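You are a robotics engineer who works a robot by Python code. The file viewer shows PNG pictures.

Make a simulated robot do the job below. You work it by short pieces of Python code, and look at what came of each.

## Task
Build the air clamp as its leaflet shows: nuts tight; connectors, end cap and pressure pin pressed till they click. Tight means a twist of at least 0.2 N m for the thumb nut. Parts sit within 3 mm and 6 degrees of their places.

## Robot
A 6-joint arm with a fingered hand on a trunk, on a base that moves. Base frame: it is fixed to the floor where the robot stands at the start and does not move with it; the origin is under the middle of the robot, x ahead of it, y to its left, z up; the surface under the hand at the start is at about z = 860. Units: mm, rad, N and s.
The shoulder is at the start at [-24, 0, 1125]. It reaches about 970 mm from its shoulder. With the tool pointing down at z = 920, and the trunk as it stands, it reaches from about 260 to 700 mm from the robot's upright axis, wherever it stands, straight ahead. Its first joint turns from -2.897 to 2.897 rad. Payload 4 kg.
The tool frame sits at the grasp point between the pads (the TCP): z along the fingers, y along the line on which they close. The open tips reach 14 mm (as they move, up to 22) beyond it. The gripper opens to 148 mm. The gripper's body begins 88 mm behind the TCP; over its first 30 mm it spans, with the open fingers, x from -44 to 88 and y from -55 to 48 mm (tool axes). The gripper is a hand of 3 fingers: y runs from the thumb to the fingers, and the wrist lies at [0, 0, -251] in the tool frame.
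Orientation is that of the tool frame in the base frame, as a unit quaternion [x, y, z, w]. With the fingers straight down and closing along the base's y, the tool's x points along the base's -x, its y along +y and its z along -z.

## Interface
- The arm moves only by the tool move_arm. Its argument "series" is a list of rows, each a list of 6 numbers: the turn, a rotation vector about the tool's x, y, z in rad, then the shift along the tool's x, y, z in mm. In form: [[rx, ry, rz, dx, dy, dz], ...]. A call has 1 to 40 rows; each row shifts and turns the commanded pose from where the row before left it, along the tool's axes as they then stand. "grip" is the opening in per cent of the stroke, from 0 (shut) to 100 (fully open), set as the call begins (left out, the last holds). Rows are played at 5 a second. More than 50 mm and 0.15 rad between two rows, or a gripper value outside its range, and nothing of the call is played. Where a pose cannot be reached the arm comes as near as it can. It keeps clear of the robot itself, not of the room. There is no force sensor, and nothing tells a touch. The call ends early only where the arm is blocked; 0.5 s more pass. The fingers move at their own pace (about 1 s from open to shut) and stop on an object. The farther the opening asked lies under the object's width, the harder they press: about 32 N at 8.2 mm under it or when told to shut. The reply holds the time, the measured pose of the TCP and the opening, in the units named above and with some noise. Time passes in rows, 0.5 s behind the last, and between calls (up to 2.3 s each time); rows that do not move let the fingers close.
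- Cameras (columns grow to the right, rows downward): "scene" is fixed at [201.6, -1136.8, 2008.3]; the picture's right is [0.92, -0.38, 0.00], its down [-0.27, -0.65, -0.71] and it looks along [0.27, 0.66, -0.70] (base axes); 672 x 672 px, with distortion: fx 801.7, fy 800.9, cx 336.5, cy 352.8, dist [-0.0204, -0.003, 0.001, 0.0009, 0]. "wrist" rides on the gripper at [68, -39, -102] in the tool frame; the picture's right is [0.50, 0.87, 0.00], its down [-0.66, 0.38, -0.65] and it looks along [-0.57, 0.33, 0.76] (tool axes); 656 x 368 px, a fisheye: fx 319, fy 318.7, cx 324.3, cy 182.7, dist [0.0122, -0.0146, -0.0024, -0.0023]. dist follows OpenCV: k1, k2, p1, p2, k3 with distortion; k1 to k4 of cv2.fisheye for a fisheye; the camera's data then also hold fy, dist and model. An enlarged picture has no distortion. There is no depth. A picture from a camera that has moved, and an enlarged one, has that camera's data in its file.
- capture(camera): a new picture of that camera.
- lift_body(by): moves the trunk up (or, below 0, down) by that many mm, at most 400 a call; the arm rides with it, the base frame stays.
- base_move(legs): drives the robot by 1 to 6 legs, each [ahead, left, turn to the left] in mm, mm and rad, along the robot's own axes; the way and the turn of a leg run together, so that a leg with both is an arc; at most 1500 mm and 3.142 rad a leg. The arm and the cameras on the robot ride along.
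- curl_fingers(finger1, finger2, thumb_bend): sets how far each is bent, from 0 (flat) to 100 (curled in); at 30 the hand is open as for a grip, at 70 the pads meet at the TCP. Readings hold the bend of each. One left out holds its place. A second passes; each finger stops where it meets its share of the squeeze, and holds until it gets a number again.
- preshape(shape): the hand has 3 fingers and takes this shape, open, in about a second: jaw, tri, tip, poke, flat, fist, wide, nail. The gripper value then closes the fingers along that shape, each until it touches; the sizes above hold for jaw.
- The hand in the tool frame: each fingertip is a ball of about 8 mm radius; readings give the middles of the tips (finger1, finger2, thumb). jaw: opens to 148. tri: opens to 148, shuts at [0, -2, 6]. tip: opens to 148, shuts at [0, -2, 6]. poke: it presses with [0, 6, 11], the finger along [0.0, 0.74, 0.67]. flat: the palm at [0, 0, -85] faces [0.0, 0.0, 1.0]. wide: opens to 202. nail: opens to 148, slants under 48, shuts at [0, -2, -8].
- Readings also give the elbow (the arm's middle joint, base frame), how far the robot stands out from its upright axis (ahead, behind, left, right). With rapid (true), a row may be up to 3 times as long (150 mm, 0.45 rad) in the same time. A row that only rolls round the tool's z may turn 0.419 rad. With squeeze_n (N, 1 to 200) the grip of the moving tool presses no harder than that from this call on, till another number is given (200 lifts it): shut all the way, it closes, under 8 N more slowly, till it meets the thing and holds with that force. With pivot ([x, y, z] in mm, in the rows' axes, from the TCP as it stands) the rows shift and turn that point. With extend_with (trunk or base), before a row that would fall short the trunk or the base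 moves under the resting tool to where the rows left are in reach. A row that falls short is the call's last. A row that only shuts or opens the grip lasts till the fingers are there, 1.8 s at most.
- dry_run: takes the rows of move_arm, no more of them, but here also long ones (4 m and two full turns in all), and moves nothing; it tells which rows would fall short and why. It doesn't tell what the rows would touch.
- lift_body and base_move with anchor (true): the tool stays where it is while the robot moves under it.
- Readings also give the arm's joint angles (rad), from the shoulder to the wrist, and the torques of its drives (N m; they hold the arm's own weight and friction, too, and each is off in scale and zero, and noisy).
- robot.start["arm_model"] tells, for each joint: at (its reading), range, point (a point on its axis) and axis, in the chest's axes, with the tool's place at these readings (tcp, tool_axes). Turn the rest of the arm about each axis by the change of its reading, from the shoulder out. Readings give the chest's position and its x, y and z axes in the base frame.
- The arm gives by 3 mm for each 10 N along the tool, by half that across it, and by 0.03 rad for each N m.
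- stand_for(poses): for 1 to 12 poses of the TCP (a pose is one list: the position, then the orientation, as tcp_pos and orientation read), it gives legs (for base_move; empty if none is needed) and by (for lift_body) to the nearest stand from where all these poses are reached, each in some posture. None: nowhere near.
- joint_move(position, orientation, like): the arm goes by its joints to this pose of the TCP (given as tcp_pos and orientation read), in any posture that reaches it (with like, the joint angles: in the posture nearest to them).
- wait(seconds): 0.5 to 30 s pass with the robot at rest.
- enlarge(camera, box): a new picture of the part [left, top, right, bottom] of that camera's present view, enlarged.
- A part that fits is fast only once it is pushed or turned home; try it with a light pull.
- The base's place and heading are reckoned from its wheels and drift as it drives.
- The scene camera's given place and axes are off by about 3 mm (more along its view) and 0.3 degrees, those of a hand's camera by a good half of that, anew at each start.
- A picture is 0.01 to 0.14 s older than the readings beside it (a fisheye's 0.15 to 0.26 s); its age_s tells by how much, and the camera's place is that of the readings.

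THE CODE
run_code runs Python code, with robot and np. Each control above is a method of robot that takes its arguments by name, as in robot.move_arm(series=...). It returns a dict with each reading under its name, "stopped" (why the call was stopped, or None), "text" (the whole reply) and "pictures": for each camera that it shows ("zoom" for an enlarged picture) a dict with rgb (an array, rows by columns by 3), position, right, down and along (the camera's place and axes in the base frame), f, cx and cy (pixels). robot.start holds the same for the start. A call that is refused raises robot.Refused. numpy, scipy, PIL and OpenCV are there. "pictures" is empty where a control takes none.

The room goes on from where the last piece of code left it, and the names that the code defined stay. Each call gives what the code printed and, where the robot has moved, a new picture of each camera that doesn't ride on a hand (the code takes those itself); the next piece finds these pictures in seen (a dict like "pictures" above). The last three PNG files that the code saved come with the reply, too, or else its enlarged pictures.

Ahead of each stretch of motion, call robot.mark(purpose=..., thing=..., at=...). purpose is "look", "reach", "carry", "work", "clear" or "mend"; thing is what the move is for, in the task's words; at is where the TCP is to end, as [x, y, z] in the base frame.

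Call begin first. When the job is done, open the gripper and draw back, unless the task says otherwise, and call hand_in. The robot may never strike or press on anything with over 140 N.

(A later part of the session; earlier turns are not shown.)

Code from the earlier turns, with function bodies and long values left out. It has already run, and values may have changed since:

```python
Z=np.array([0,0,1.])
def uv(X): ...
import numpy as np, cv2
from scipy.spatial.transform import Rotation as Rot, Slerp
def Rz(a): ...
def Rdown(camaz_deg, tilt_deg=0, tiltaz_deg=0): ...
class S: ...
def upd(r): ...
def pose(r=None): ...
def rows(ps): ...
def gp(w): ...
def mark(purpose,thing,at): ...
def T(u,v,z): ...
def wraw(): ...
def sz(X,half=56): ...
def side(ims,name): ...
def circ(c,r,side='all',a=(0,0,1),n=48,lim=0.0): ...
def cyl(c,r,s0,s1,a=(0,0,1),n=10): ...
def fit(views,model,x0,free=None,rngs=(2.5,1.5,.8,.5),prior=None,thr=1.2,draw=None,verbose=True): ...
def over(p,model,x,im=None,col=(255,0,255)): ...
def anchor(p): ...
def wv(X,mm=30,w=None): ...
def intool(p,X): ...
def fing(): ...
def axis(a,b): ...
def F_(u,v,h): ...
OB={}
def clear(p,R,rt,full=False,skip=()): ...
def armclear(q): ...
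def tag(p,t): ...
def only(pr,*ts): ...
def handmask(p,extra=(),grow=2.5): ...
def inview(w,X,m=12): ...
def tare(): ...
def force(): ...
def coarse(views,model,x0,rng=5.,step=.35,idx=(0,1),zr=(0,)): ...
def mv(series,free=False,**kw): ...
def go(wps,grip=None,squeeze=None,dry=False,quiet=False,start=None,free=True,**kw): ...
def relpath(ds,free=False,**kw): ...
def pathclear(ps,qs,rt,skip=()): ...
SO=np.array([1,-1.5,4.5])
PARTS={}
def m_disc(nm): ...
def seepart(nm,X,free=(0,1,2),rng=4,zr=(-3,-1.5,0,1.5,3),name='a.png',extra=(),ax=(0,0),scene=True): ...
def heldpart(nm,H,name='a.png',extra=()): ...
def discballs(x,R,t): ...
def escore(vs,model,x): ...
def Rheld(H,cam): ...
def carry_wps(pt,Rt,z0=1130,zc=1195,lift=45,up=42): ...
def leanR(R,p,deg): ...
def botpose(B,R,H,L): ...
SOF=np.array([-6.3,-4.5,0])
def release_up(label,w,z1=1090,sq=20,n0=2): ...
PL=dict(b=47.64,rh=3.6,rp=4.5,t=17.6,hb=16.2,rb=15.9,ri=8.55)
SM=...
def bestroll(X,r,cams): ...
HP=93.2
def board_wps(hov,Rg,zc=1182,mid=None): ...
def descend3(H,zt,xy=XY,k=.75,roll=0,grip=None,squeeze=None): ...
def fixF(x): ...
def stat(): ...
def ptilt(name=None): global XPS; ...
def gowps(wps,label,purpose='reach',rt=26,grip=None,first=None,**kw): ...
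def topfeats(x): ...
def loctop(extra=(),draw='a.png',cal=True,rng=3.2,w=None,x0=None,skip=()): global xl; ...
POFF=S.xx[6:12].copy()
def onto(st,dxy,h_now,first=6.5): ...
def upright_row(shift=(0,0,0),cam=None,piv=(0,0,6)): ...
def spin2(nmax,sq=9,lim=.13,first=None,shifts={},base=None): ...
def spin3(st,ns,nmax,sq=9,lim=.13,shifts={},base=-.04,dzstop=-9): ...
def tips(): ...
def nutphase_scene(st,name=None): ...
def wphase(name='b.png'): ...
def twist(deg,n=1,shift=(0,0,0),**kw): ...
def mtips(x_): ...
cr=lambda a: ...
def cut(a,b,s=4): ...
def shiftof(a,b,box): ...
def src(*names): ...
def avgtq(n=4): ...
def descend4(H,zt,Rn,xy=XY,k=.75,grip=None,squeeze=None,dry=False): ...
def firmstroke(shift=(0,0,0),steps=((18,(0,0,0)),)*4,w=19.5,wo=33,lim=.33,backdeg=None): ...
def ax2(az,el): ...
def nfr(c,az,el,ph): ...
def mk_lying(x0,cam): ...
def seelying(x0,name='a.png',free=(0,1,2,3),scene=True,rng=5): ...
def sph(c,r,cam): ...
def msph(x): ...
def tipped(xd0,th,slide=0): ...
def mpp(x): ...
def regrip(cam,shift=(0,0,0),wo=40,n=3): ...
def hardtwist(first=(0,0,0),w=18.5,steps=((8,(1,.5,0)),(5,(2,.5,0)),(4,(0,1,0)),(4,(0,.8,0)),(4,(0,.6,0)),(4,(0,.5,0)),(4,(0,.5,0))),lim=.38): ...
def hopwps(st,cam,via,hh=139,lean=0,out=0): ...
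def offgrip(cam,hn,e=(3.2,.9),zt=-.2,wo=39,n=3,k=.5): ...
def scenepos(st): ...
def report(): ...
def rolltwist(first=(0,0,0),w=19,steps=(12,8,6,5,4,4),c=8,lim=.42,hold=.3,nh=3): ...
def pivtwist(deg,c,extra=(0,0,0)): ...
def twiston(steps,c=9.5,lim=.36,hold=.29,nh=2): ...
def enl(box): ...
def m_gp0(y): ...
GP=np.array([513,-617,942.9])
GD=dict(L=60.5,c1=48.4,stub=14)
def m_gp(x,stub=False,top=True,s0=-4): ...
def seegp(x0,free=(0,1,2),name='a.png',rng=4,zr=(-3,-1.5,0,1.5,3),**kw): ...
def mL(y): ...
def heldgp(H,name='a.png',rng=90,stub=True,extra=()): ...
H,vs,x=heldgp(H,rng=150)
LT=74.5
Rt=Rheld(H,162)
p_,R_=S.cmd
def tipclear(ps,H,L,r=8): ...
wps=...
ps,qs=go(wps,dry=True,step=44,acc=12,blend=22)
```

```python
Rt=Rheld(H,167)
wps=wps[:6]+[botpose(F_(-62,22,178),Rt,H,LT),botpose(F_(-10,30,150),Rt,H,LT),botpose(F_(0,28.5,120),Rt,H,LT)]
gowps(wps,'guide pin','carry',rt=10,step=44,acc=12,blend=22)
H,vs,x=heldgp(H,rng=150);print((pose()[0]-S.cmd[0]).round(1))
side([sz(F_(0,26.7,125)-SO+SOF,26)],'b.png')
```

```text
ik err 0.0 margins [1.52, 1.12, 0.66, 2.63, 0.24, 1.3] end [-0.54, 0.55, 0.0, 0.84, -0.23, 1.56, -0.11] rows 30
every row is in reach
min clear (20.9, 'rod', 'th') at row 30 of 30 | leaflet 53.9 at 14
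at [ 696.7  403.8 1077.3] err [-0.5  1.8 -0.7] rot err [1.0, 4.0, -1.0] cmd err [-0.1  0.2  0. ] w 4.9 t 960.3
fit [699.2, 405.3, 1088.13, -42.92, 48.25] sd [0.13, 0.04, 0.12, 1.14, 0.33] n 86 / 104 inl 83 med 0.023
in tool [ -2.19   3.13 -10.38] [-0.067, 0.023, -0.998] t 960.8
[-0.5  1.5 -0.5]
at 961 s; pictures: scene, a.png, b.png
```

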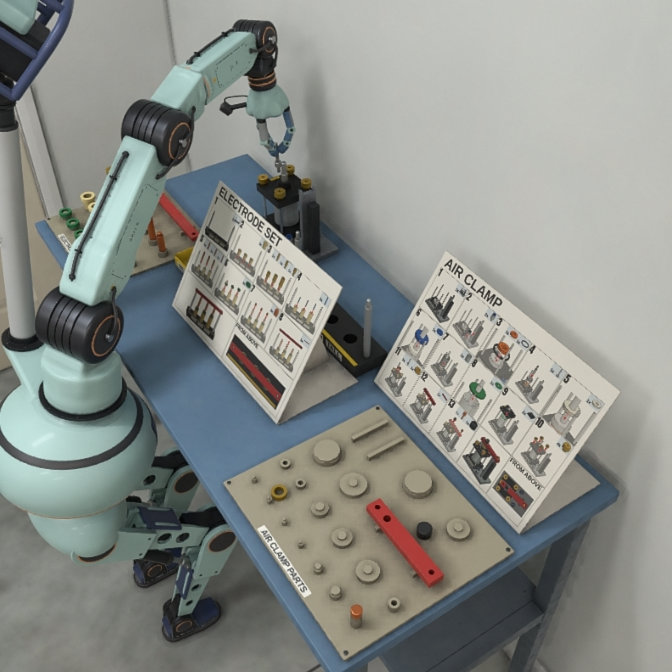

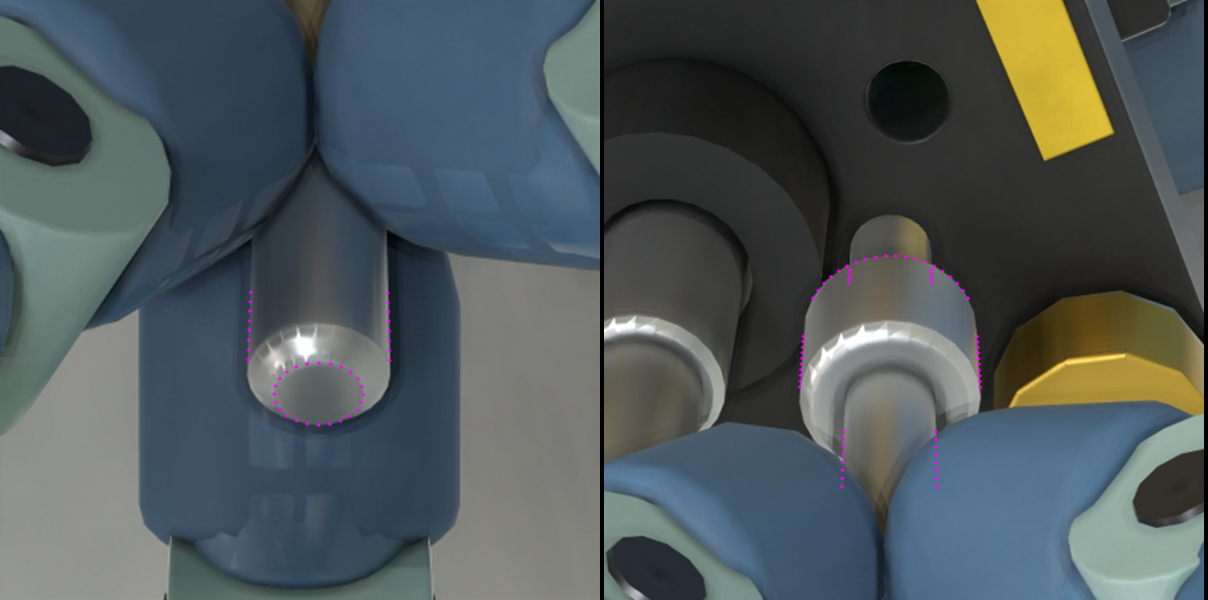

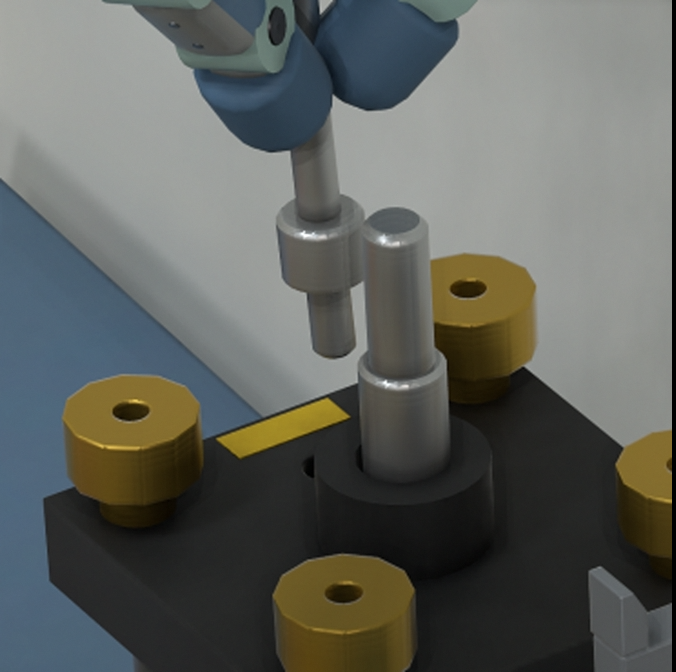

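```python
print(PL,POFF)
def gpballs(x): a=axis(x[3],x[4]);return [(x[:3]-a*s,8.5 if 47<s<61 else 4.5) for s in range(30,76,3)]
def holefit(x,name=None):
    xx=loctop(gpballs(x),draw=None);d=topfeats(xx)['boss'][2][2];return xx
def platepts(xx):
    G,a=fixF(xx);o=xx[6:12];c,s=np.cos(np.radians(o[3])),np.sin(np.radians(o[3]))
    return G(o[0],o[1],HP+o[2]),G(o[0]-s*PL['pv'],o[1]+c*PL['pv'],HP+o[2])
def gplook(H,name='a.png',rng=60):
    H,vs,x=heldgp(H,name=None,rng=rng);a=axis(x[3],x[4]);xx=loctop(gpballs(x),draw=None);Cb,Ph=platepts(xx)
    tip=x[:3]-a*LT;dw=tip-Ph;print('wrist: tip off',dw.round(2),'tilt',x[3:5].round(0))
    # scene
    X=F_(0,0,HP+PL['hb'])-SO+SOF;im=sz(F_(0,20,118)-SO+SOF,24);dv=Ph-Cb
    def mb(y): return [circ(y[:3],PL['rb'],'all',n=70),circ(y[:3]+dv-Z*PL['hb'],PL['rp'],'all',n=30)]
    y=fit([im],lambda y:mb(y)[:1],coarse([im],lambda y:mb(y)[:1],X,rng=3,step=.3),free=(0,1),rngs=(1,.6,.4),verbose=False)
    Ps=y[:3]+dv-Z*PL['hb'];v=Ps-im['position'];rt=np.cross(v,Z);rt/=np.linalg.norm(rt)
    def mp(q):
        t=Ps+dw+rt*q[0];aa=a+rt*q[1]/1e3;c=t+aa*LT+Z*q[2];o=[cyl(c,3.95,-46,-38,aa,n=10),cyl(c,7.98,-58.5,-50.5,aa,n=10),cyl(c,3.95,-72,-66,aa,n=10),circ(c-aa*60,7.98,'near',aa,n=30,lim=.3)]
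        return o
    sc=[(escore([im],mp,np.r_[d,0,0]),d) for d in np.arange(-3,3.1,.25)];q=fit([im],mp,np.r_[max(sc)[1],0,0],rngs=(1,.6,.4),verbose=False)
    print('scene corrects along',rt.round(2),'by',q.round(2));dj=dw+rt*q[0];xj=x.copy();xj[3:5]+=rt[:2]*q[1];xj[:3]=Ph+dj+axis(*xj[3:5])*LT
    print('joint: tip off',dj.round(2),'tilt',xj[3:5].round(0))
    pv=wv(Ph+Z*max(dw[2],0)*.5+Z*6,mm=22)
    side([over(pv,lambda _:[circ(Ph,PL['rp'],'all',n=30),circ(tip+a*1.2,3.95,'near',a,n=20),circ(tip+a*14.5,7.98,'near',a,n=30)],x),over(im,lambda _:mb(y)+mp(q),x)],name)
    Rt_=vs[0]['Rt'];return (H[0]+Rt_.T@(xj[:3]-x[:3]),Rt_.T@axis(*xj[3:5])),xj,Ph
H,x,Ph=gplook(H)
```

```text
{'b': 47.75, 'rh': 3.79, 'rp': 4.58, 't': 17.6, 'hb': 16.3, 'rb': 15.85, 'ri': 8.58, 'pv': 26.7} [  0.01   0.44   0.76  -0.84 -11.89  10.32]
fit [699.26, 405.29, 1088.08, -41.86, 48.61] sd [0.16, 0.04, 0.14, 1.33, 0.39] n 86 / 104 inl 85 med 0.026
in tool [ -2.24   3.15 -10.32] [-0.067, 0.024, -0.997] t 960.8
fit [705.59, 377.02, 893.85, 12.2, 0.0, 0.0, 0.03, -0.33, 0.76, -0.06, -4.53, 3.71] sd [0.03, 0.04, 0.12, 0.02, 0.03, 0.04, 0.11, 0.02, 0.91, 0.96] n 134 / 312 inl 126 med 0.022
[('r1', 20), ('r2', 14), ('r2lo', 1), ('r3', 14), ('r3lo', 5), ('boss', 70)]
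wrist: tip off [ 2.3  -1.13 25.92] tilt [-42.  49.]
scene corrects along [ 0.95 -0.3   0.  ] by [-0.21  7.38  0.18]
joint: tip off [ 2.1  -1.07 25.92] tilt [-35.  46.]
at 961 s; pictures: a.png
```

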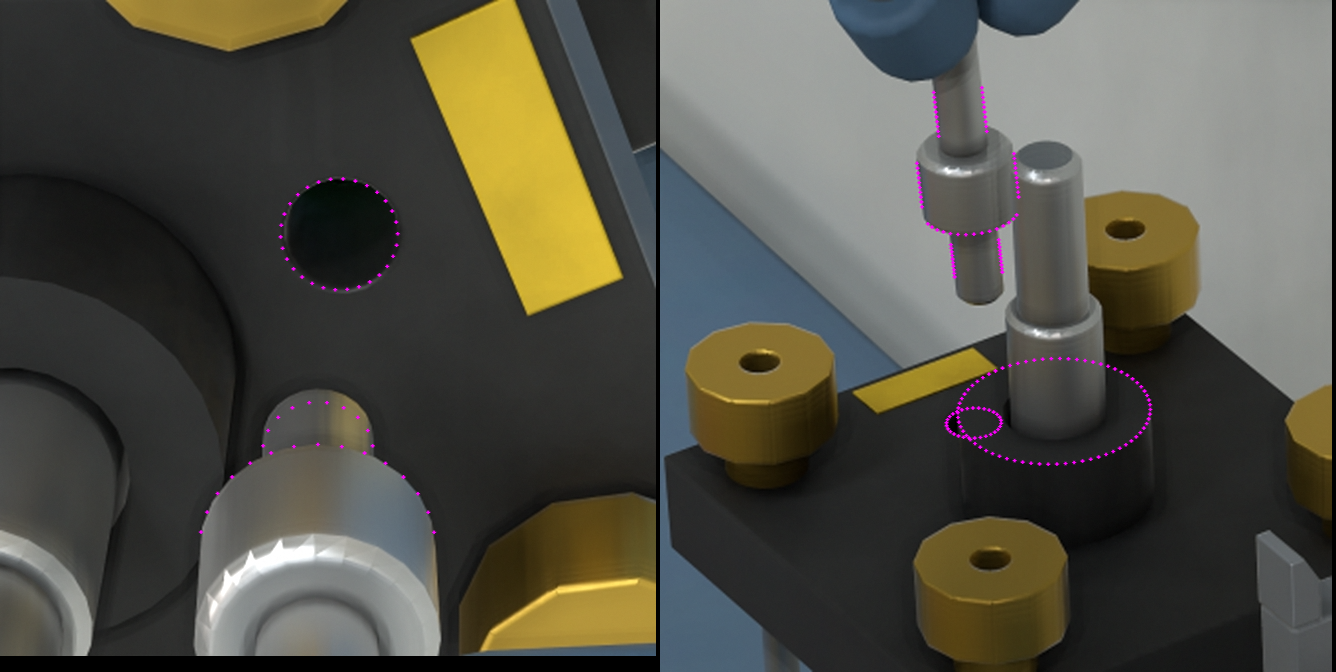

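```python
LT=77;GD['stub']=16.5
def longgoto(x,H,L,tgt,k=.5,fr=((.5,.15),(.4,.3),(.1,.3),(0,.17),(0,.08)),settle=2,up=Z,roll=0,**kw):
    an=axis(x[3],x[4]);E=Rz(np.radians(roll))@Rot.from_rotvec(np.cross(an,up)).as_matrix();hb_=H[0]-H[1]*L;p_,R_=S.cmd;Rn=E@R_;c0=p_+R_@hb_;c1=c0+(np.array(tgt)-(x[:3]-an*L))+k*(pose()[0]-p_)*[1,1,1]
    sl=Slerp([0,1],Rot.from_matrix([R_,Rn]));ps=[(p_,R_)];s=b=0
    for da,db in fr:
        s=min(s+da,1);b+=db;R=sl(s).as_matrix();ps.append((c0+(c1-c0)*[s,s,b]-R@hb_,R))
    r=mv(rows(ps)+[[0]*6]*settle,**kw);print('at',r['tcp_pos'],'t',r['time'],'err',(pose()[0]-S.cmd[0]).round(1))
mark('carry','guide pin',S.cmd[0]-Z*19)
longgoto(x,H,LT,Ph+Z*4+[0,.2,0],k=.2)
H,x,Ph=gplook(H,rng=30)
```

```text
at [696.9, 400.8, 1058.5] t 962.2 err [-0.2  0.  -0.2]
fit [699.8, 401.96, 1069.14, -10.92, 5.12] sd [0.14, 0.03, 0.14, 1.26, 0.35] n 93 / 104 inl 92 med 0.025
in tool [ -2.13   3.11 -10.42] [-0.064, 0.023, -0.998] t 962.2
fit [707.24, 374.7, 892.63, 12.21, 0.0, 0.0, -0.61, 0.39, 0.75, -0.56, -10.77, 0.89] sd [0.14, 0.19, 0.23, 0.04, 0.1, 0.21, 0.2, 0.05, 1.9, 2.06] n 115 / 312 inl 110 med 0.041
[('r1', 24), ('r2', 6), ('r3', 14), ('r3lo', 6), ('boss', 55)]
wrist: tip off [-0.52  0.46  5.56] tilt [-11.   5.]
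scene corrects along [ 0.95 -0.3   0.  ] by [ 0.25  6.64 -0.96]
joint: tip off [-0.29  0.38  5.56] tilt [-5.  3.]
at 962 s; pictures: scene, a.png
```

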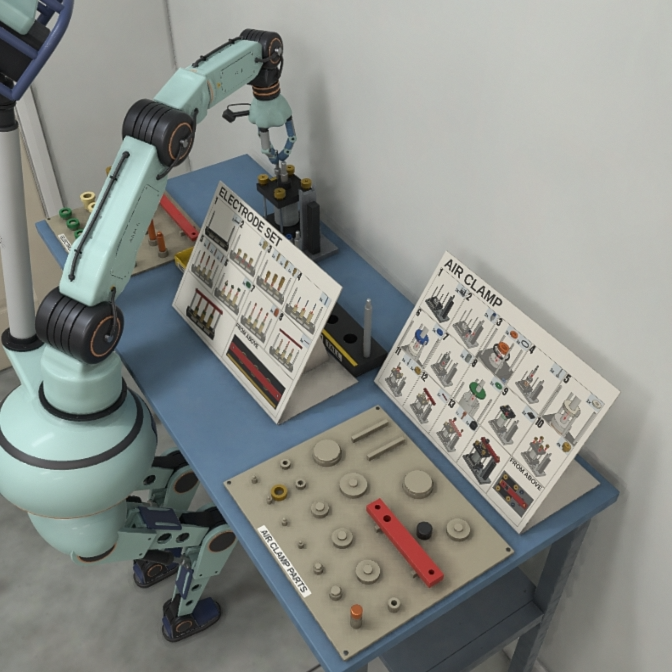

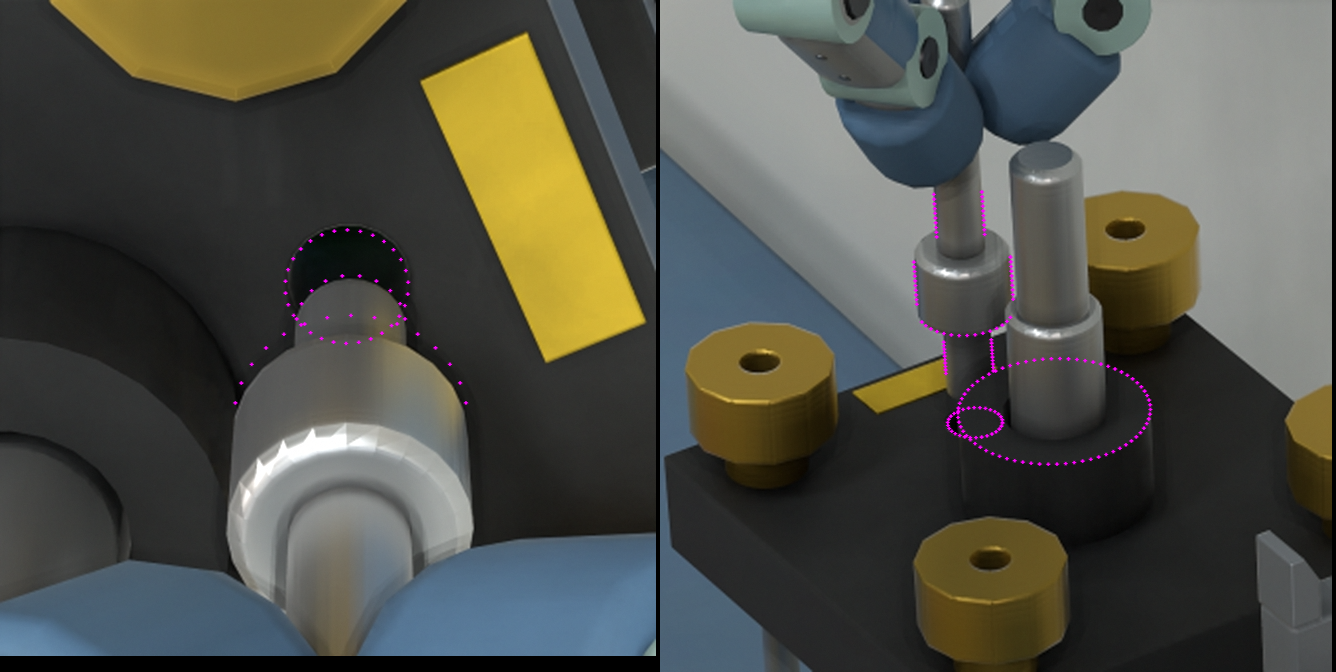

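```python
tare();mark('carry','guide pin',S.cmd[0]-Z*22)
relpath([np.r_[.2,-.2,-2],-Z*3,-Z*3.5,-Z*1.5,Z*0]);F=force()
if abs(F[2])<3:
    relpath([-Z*3.5,-Z*4,-Z*3,-Z*1.7,Z*0,Z*0]);force()
H,x,Ph=gplook(H,rng=30)
```

```text
at [697.1, 402.3, 1049.1] w 4.5 t 963.4
force on hand [ 0.8 -0.7  0.3] moment [0.16 0.16 0.08]
at [697.4, 402.5, 1038.9] w 4.5 t 964.8
force on hand [0.1 0.4 0.3] moment [-0.07 -0.04  0.03]
fit [700.44, 403.46, 1049.35, -12.16, 0.86] sd [0.24, 0.05, 0.23, 2.17, 0.63] n 87 / 104 inl 85 med 0.038
in tool [ -2.35   3.05 -10.22] [-0.065, 0.019, -0.998] t 964.8
fit [707.65, 376.48, 894.5, 12.2, 0.0, 0.0, -0.82, 0.99, 0.77, -0.51, -5.64, 6.46] sd [0.05, 0.06, 0.21, 0.04, 0.05, 0.09, 0.2, 0.06, 0.95, 3.44] n 96 / 312 inl 93 med 0.039
[('r1', 28), ('r2lo', 1), ('r3', 14), ('r3lo', 7), ('r4', 5), ('boss', 31)]
wrist: tip off [  0.15  -0.02 -16.11] tilt [-12.   1.]
scene corrects along [ 0.95 -0.3   0.  ] by [  1.15 -25.37  -0.44]
joint: tip off [  1.25  -0.37 -16.11] tilt [-36.   9.]
at 965 s; pictures: scene, a.png
```

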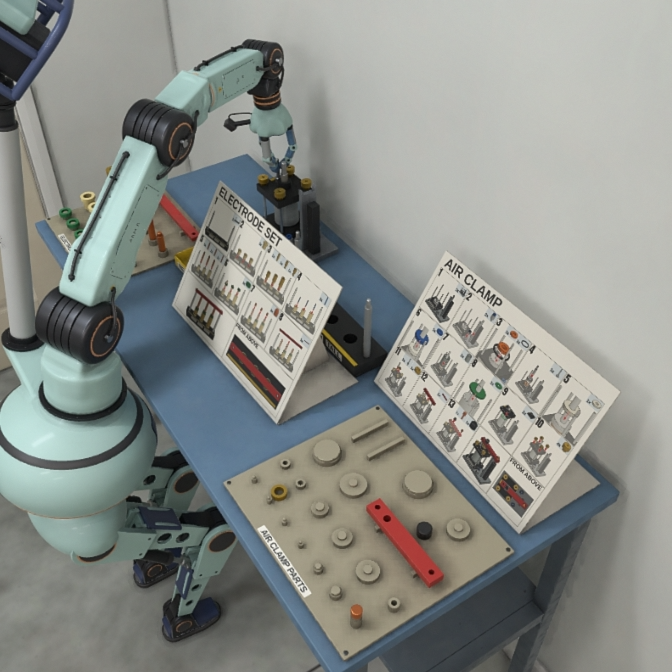

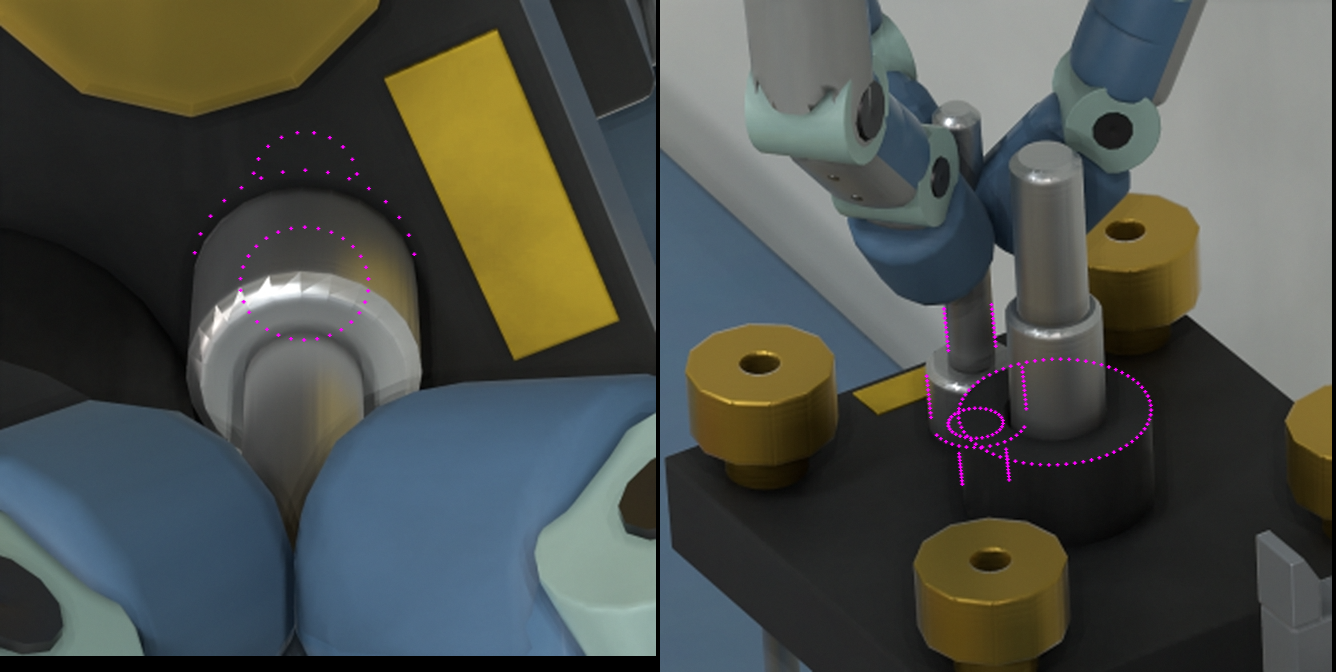

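```python
relpath([-Z*1.2,Z*0])
r=release_up('guide pin',20,1082,sq=9)
OB['gpin']=np.array([[0,26.7,h,8 if h<106 else 4] for h in np.arange(94,154,1.5)])
PARTS['bush']=np.array([422,-349,876.5,14,8.6,10.3]);SM['peg3']=(np.array([401,-360,875.]),5,881)
XB=PARTS['bush'][:3];print(bestroll(XB,27,range(187,230,10)))
side([sz(F_(0,20,125)-SO+SOF,26)],'a.png')
Rg=Rdown(207);hov=XB+Z*36
wps=board_wps(hov,Rg,mid=T(400,-425,1050))
ps,qs=go(wps,dry=True,blend=25);pathclear(ps,qs,28);print(min(armclear(q) for q in qs),len(ps))
```

```text
at [696.9, 402.4, 1037.6] w 4.8 t 965.5
[(187, 3.4, 'peg3'), (197, 7.4, 'peg3'), (207, 11.3, 'peg3'), (217, 7.9, 'peg3'), (227, 3.9, 'peg3')]
ik err 0.0 margins [1.59, 1.35, 0.65, 2.63, 0.37, 0.26] end [1.26, 0.31, 0.0, 1.92, 0.23, 0.87, -2.75] rows 25
every row is in reach
min clear (25.7, 'rod', 'th') at row 0 of 25 | leaflet 44.0 at 10
44.0 26
at 968 s; pictures: scene, a.png
```

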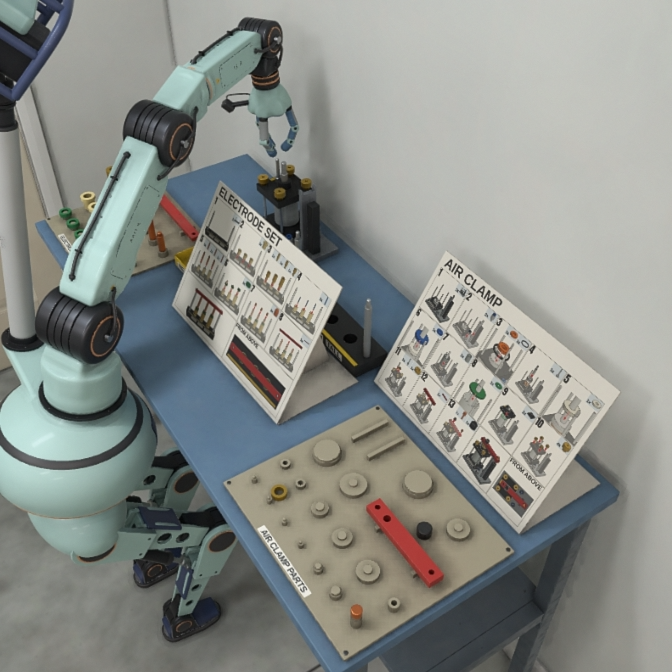

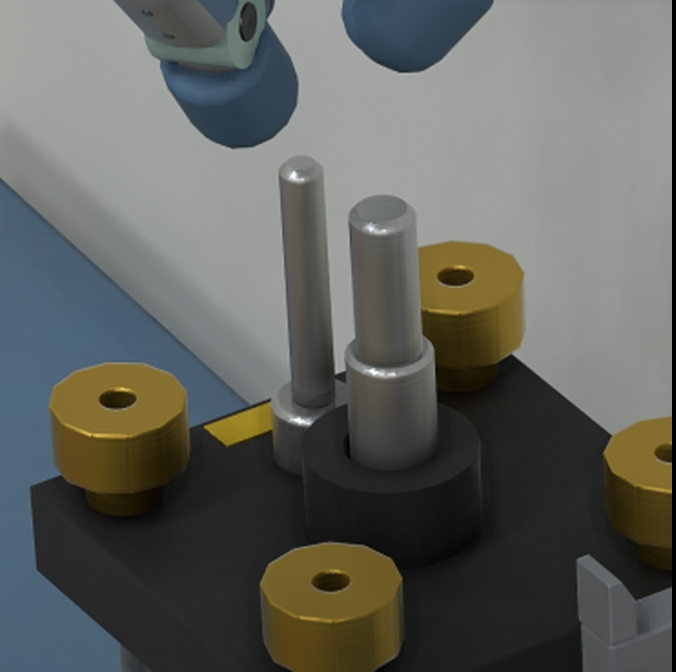

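```python
gowps(wps,'brass bush',rt=28,grip=gp(41),blend=25)
m=m_disc('bush');pv=handmask(wv(XB,mm=22),grow=0)
def mbu(y):
    c=y[:3];return [circ(c,y[3],'all',n=100),circ(c,y[4],'all',n=60),circ(c-Z*y[5],y[3],'near',n=60,lim=.3),circ(c-Z*y[5],y[4],'far',n=40,lim=.5)]
y=coarse([pv],mbu,np.r_[XB,14,8.6,10.3],rng=5,step=.3,zr=(-3,-1.5,0,1.5,3));y=fit([pv],mbu,y,free=(0,1,2,4,5),rngs=(1,.6,.4))
print(intool(pv,y[:3]),(pose()[0]-S.cmd[0]).round(1));side([over(pv,mbu,y)],'a.png')
```

```text
ik err 0.0 margins [1.59, 1.35, 0.65, 2.63, 0.37, 0.26] end [1.26, 0.31, 0.0, 1.92, 0.23, 0.87, -2.75] rows 25
every row is in reach
min clear (25.7, 'rod', 'th') at row 0 of 25 | leaflet 44.0 at 10
at [ 425.1 -348.1  911.5] err [ 3.1  0.9 -1. ] rot err [0.0, 0.0, -4.0] cmd err [ 0.   0.2 -0. ] w 39.6 t 973.3
fit [421.67, -348.17, 875.81, 14.0, 8.65, 10.0] sd [0.01, 0.01, 0.02, 0.0, 0.01] n 210 / 210 inl 209 med 0.015
[ 2.37  1.23 37.09] [ 2.  -0.6  0.4]
at 974 s; pictures: scene, a.png
```

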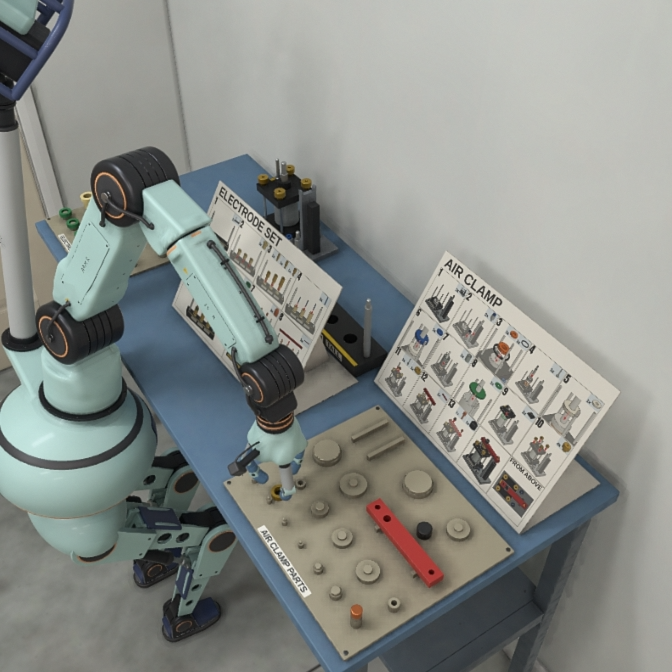

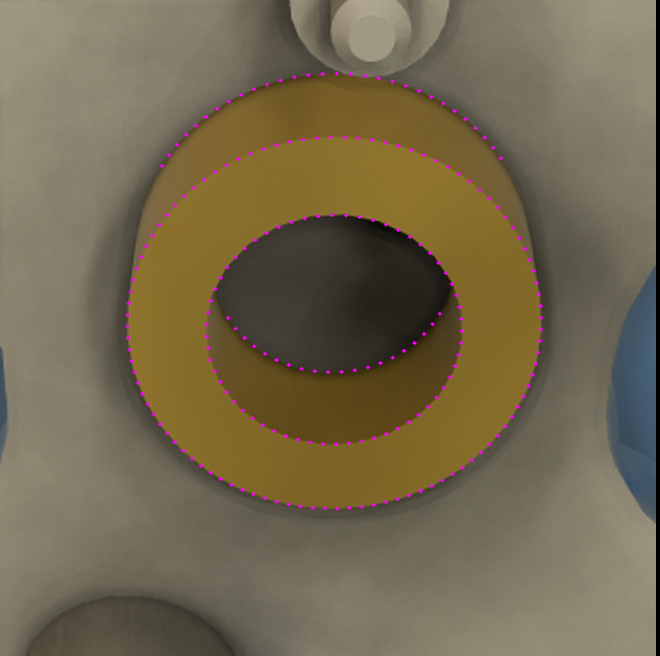

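```python
PARTS['bush']=np.r_[y[:3],14,8.65,10];H=(intool(pv,y[:3]),None);tare()
mark('reach','brass bush',y[:3]+Z*9)
r=descend3(H,9.3,xy=(-1.2,.6),roll=-4,k=.6);force()
H,pv,x=seepart('bush',y[:3],rng=2.5);print((pose()[0]-S.cmd[0]).round(1));fing()
```

```text
force on hand [ 1.1 -0.2 -0.5] moment [ 0.07  0.3  -0.04]
fit [422.36, -348.51, 875.14, 0.0, 0.0] sd [0.01, 0.0, 0.02] n 197 / 205 inl 197 med 0.014
in tool [-2.02 -0.35  9.56] [0.0, -0.003, -1.0] t 975.3
[ 0.7  0.5 -0.2]
tips [[23.6, 14.1, 5.9], [-25.2, 14.1, 5.8], [-0.5, -28.6, 6.4]] centre [-0.8 -0.3  6. ] r 28.3 w 39.6 [59.0, 59.0, 59.0]
at 975 s; pictures: scene, a.png, n.png
```

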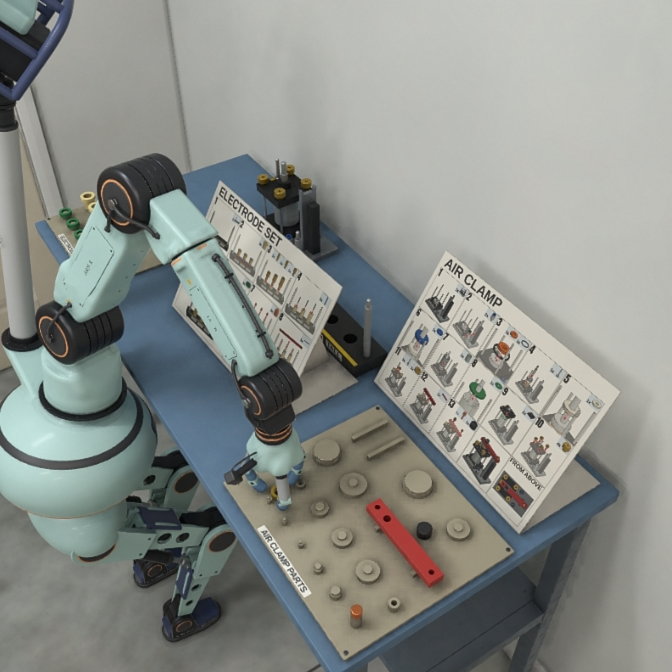

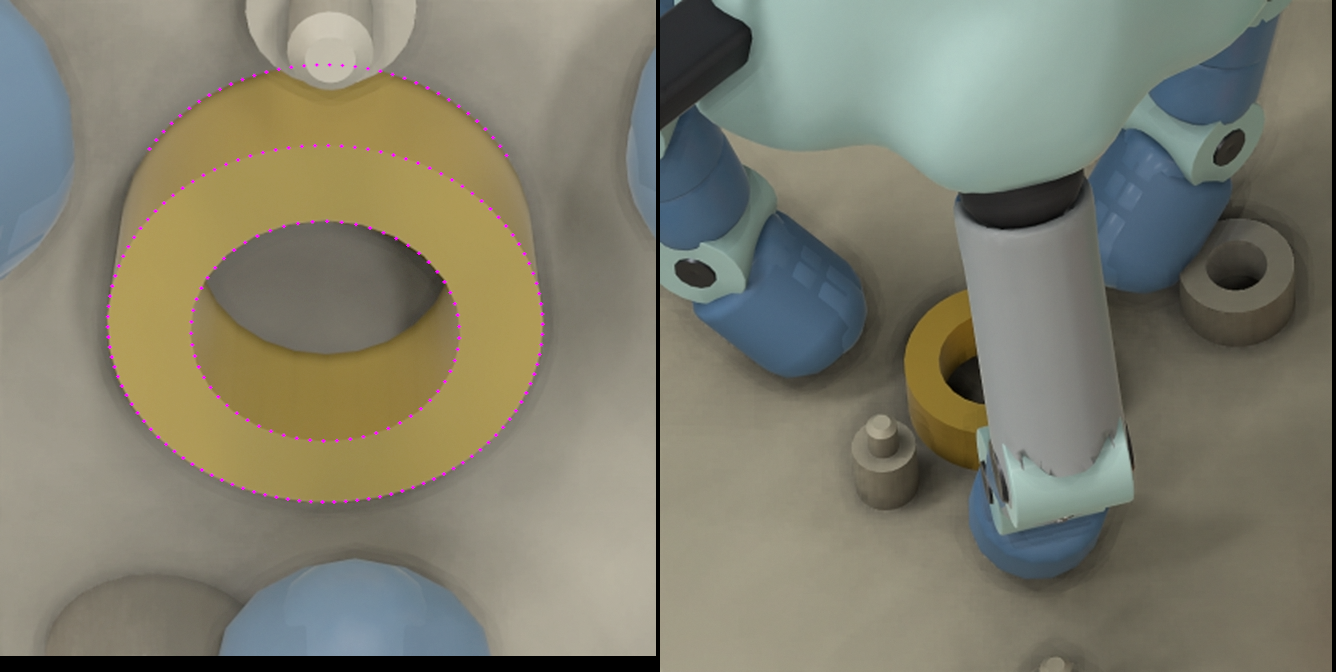

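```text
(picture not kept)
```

```python
r=mv([[0,0,0,-.6,-.7,1.7],[0]*6]);force()
r=mv([[0]*6]*3,grip=gp(21),squeeze_n=7);force();fing()
H,pv,x=heldpart('bush',H)
```

```text
force on hand [0.6 0.2 0.7] moment [-0.03  0.02  0.05]
force on hand [ 1.3 -0.3 -0.7] moment [0.09 0.21 0.01]
tips [[16.5, 9.6, 5.0], [-16.2, 8.8, 4.8], [0.2, -20.0, 4.8]] centre [ 0.4 -0.8  4.9] r 19.2 w 25.4 [64.0, 65.0, 63.0]
fit [420.88, -347.51, 876.5, 17.01, 0.86] sd [0.02, 0.01, 0.03, 0.72, 0.83] n 101 / 205 inl 100 med 0.014
in tool [-0.98  1.01  7.1 ] [-0.015, 0.002, -1.0] t 977.2
at 977 s; pictures: scene, a.png, n.png
```

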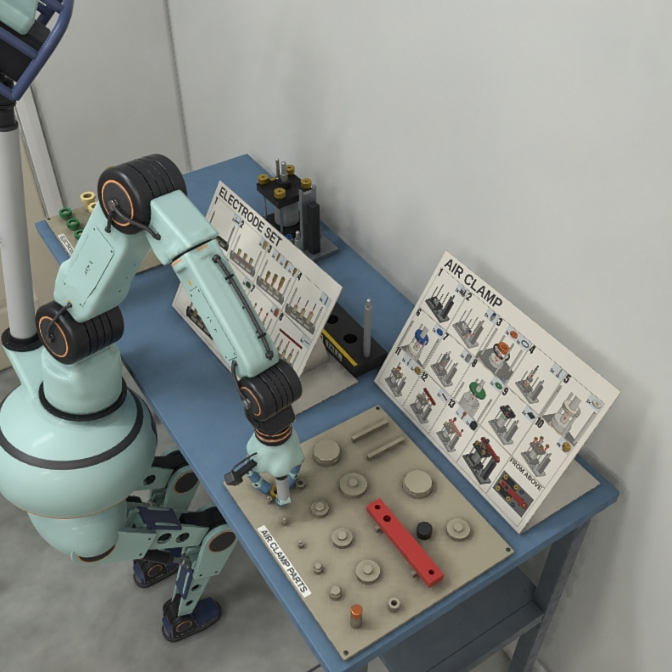

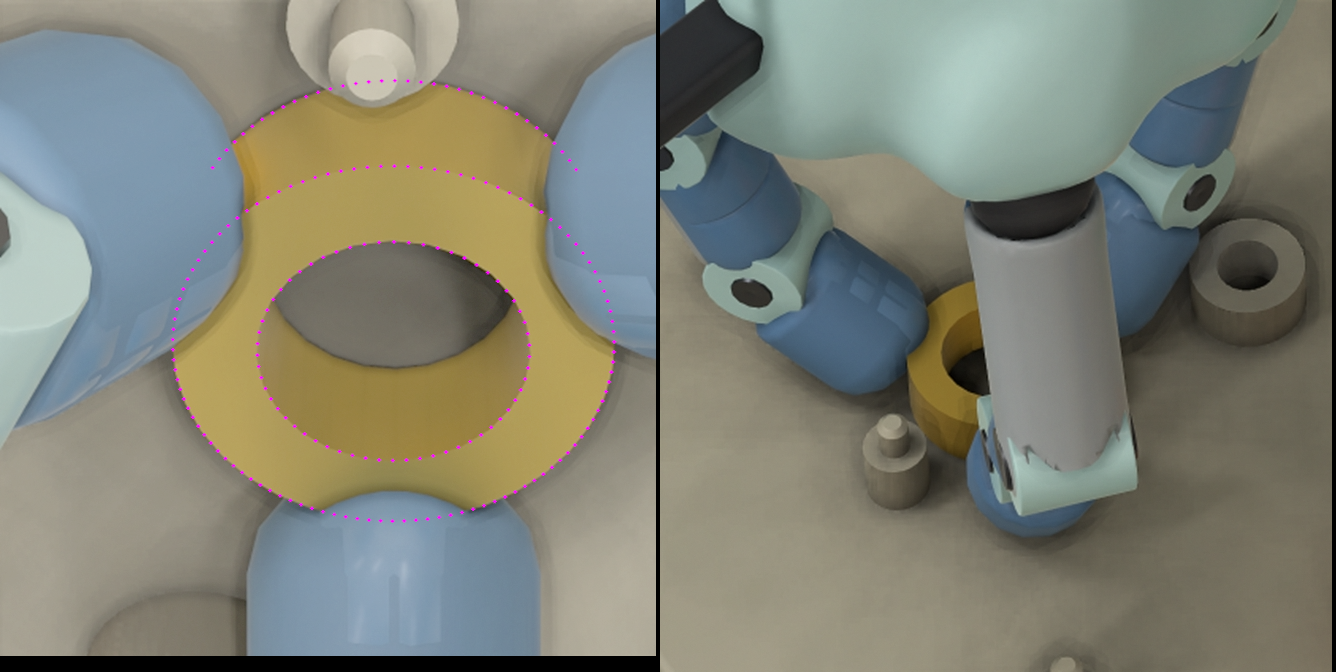

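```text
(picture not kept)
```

```python
mark('carry','brass bush',S.cmd[0]+Z*8)
relpath([Z*2,Z*3.5,Z*2.5,Z*0,Z*0])
H,pv,x=heldpart('bush',H,name=None)
Rt=Rheld(H,222);pt=F_(0,0,168)-Rt@(H[0]-H[1]*10)
wps=carry_wps(pt,Rt,z0=1110,lift=45,up=36)
ps,qs=go(wps,dry=True,step=44,acc=12,blend=25);pathclear(ps,qs,20);print(min(armclear(q) for q in qs),len(ps))
H,pv,x=heldpart('bush',H)
for cam in (212,222,232):
    print(cam,clear(F_(0,0,127),Rdown(cam),20,full=True,skip=('boss',)),clear(F_(0,0,127),Rdown(cam),24,full=True,skip=('boss',))[:2])
```

```text
at [418.6, -346.5, 889.9] w 25.4 t 978.3
fit [419.72, -345.63, 882.68, 18.24, 3.11] sd [0.01, 0.01, 0.02, 0.67, 0.78] n 105 / 205 inl 105 med 0.013
in tool [-1.02  1.    7.22] [-0.016, 0.004, -1.0] t 978.3
ik err 0.0 margins [1.6, 1.36, 0.63, 2.62, 0.35, 0.31] end [-0.43, 0.53, 0.0, 0.85, -0.08, 1.57, -1.18] rows 27
every row is in reach
min clear (17.8, 'rod', 'f2') at row 27 of 27 | leaflet 57.8 at 11
57.8 28
fit [419.72, -345.63, 882.68, 18.31, 3.03] sd [0.02, 0.01, 0.02, 0.71, 0.82] n 106 / 205 inl 106 med 0.014
in tool [-1.02  1.    7.22] [-0.017, 0.004, -1.0] t 978.3
212 [(3.0, 'rod', 'f1'), (3.0, 'rod', 'f2'), (3.0, 'rod', 'th'), (7.6, 'gpin', 'f1'), (11.8, 'n1', 'f1')] [(7.0, 'rod', 'f1'), (7.0, 'rod', 'f2')]
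222 [(3.0, 'rod', 'f1'), (3.0, 'rod', 'f2'), (3.0, 'rod', 'th'), (11.0, 'gpin', 'f1'), (11.1, 'gpin', 'f2')] [(7.0, 'rod', 'f1'), (7.0, 'rod', 'f2')]
232 [(3.0, 'rod', 'f1'), (3.0, 'rod', 'f2'), (3.0, 'rod', 'th'), (7.7, 'gpin', 'f2'), (11.8, 'n2', 'f2')] [(7.0, 'rod', 'f1'), (7.0, 'rod', 'f2')]
at 978 s; pictures: scene, a.png, n.png
```

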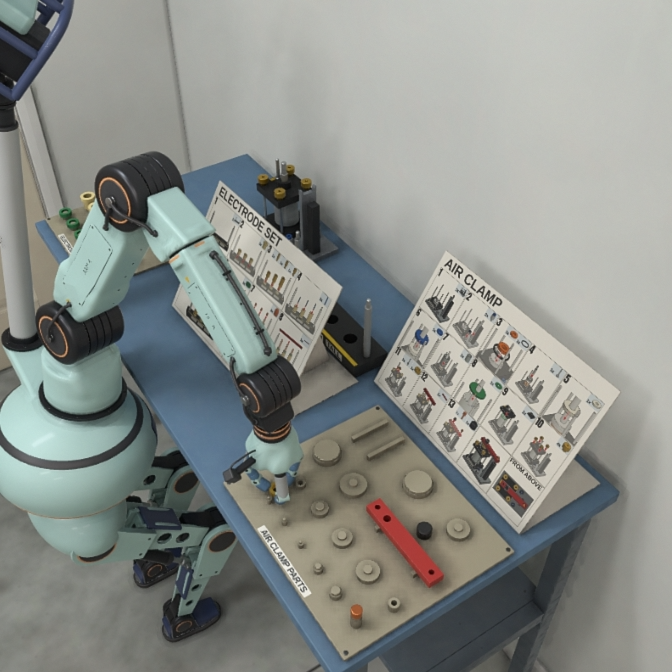

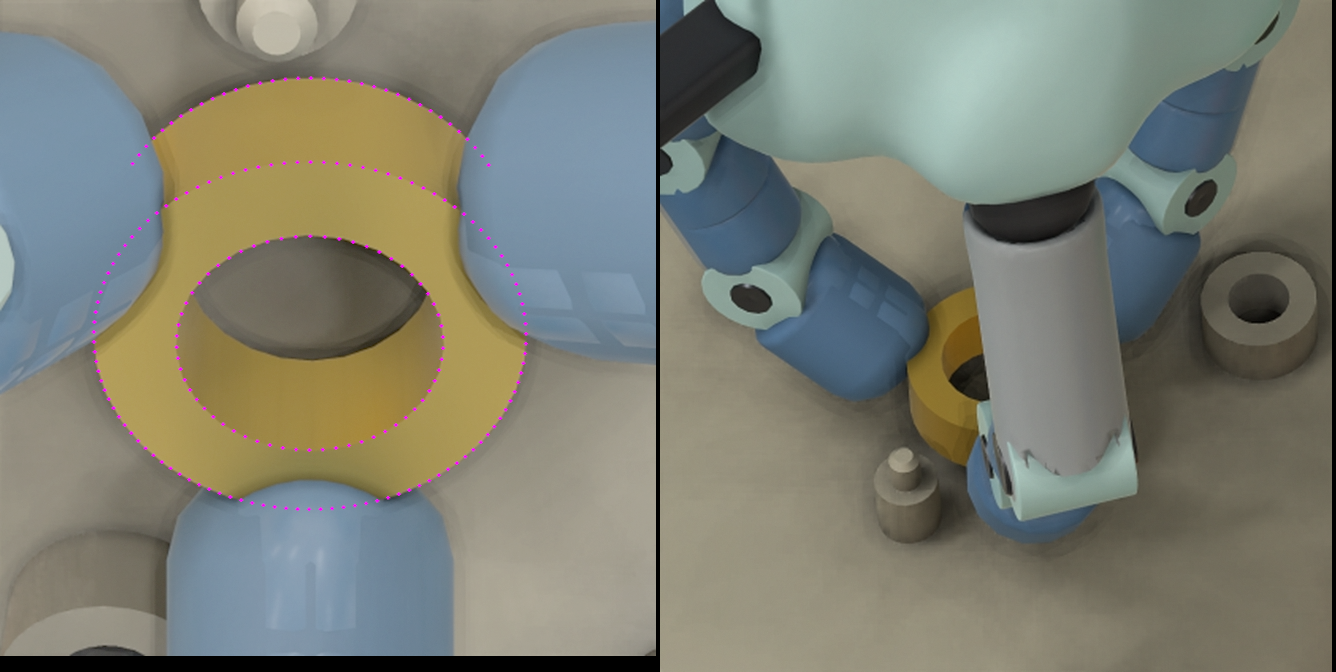

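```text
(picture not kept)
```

```python
upd(robot.wait(seconds=1.0));H,pv,x=heldpart('bush',H,name=None);fing()
```

```text
fit [419.82, -345.53, 882.58, 18.44, 2.66] sd [0.01, 0.01, 0.02, 0.69, 0.81] n 102 / 205 inl 102 med 0.013
in tool [-1.02  1.    7.22] [-0.016, 0.004, -1.0] t 979.3
tips [[16.5, 9.6, 5.0], [-16.2, 8.8, 4.8], [0.2, -20.0, 4.8]] centre [ 0.4 -0.8  4.9] r 19.2 w 25.4 [64.0, 65.0, 63.0]
at 979 s; pictures: scene, n.png
```

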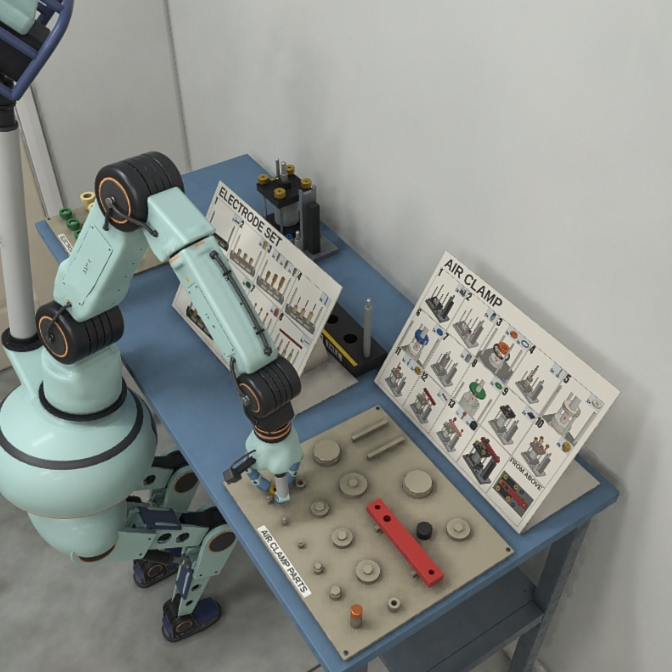

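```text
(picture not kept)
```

```python
gowps(wps,'brass bush','carry',rt=20,step=44,acc=12,blend=25)
def bushlook(H,name='a.png'):
    H,pv,x=heldpart('bush',H,name=None);a=axis(x[3],x[4]);eb=discballs(x,14,10)+[(F_(0,26.7,h),8.5 if h<107 else 4.5) for h in range(95,155,3)]
    xx=loctop(eb,draw=None);Cb,Ph=platepts(xx);w=wraw()
    mr=lambda y:[cyl(y[:3],6,37,60,n=20),cyl(y[:3],8,18,33,n=12)]
    v=handmask(wv(Cb+Z*42,mm=26,w=w),discballs(x,14,10),grow=0);y=fit([v],mr,np.r_[Cb],free=(0,1),rngs=(1.2,.8,.5),prior=lambda y:list((y[:2]-Cb[:2])*.3),verbose=False)
    B=x[:3]-a*10;print('rod off boss',(y[:2]-Cb[:2]).round(2),'bush bottom h %.1f'%(B[2]-Cb[2]+93.5),'off rod',(B-y[:3])[:2].round(2),'tilt',x[3:5].round(0))
    side([over(pv,m_disc('bush'),x),over(v,mr,y),sz(F_(0,0,150)-SO+SOF,24)],name);return H,x,y
H,x,yr=bushlook(H);print((pose()[0]-S.cmd[0]).round(1))
```

```text
ik err 0.0 margins [1.6, 1.36, 0.63, 2.62, 0.35, 0.31] end [-0.43, 0.53, 0.0, 0.85, -0.08, 1.57, -1.18] rows 27
every row is in reach
min clear (17.8, 'rod', 'f2') at row 27 of 27 | leaflet 57.8 at 11
at [ 706.5  376.7 1079.3] err [0.9 3.3 0.6] rot err [4.0, 2.0, -2.0] cmd err [0.2 0.2 0.1] w 25.3 t 985.2
fit [707.36, 377.58, 1072.44, -2.87, -10.66] sd [0.01, 0.01, 0.03, 0.81, 0.81] n 109 / 205 inl 109 med 0.015
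in tool [-0.93  0.73  7.28] [-0.011, -0.003, -1.0] t 985.7
fit [705.51, 377.68, 895.3, 12.2, 0.0, 0.0, 0.0, 0.46, 0.77, 0.05, -4.65, -2.92] sd [0.13, 0.13, 0.14, 0.03, 0.13, 0.13, 0.13, 0.03, 1.16, 0.7] n 90 / 284 inl 88 med 0.026
[('r1', 15), ('r4', 7), ('boss', 58)]
rod off boss [ 0.72 -0.27] bush bottom h 166.7 off rod [ 1.24 -0.16] tilt [ -3. -11.]
[0.7 2.9 0.9]
at 986 s; pictures: scene, n.png, a.png
```

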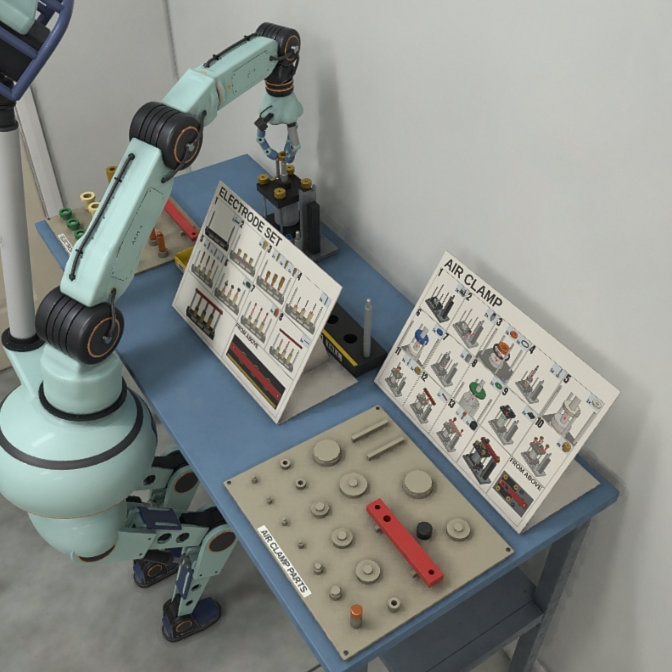

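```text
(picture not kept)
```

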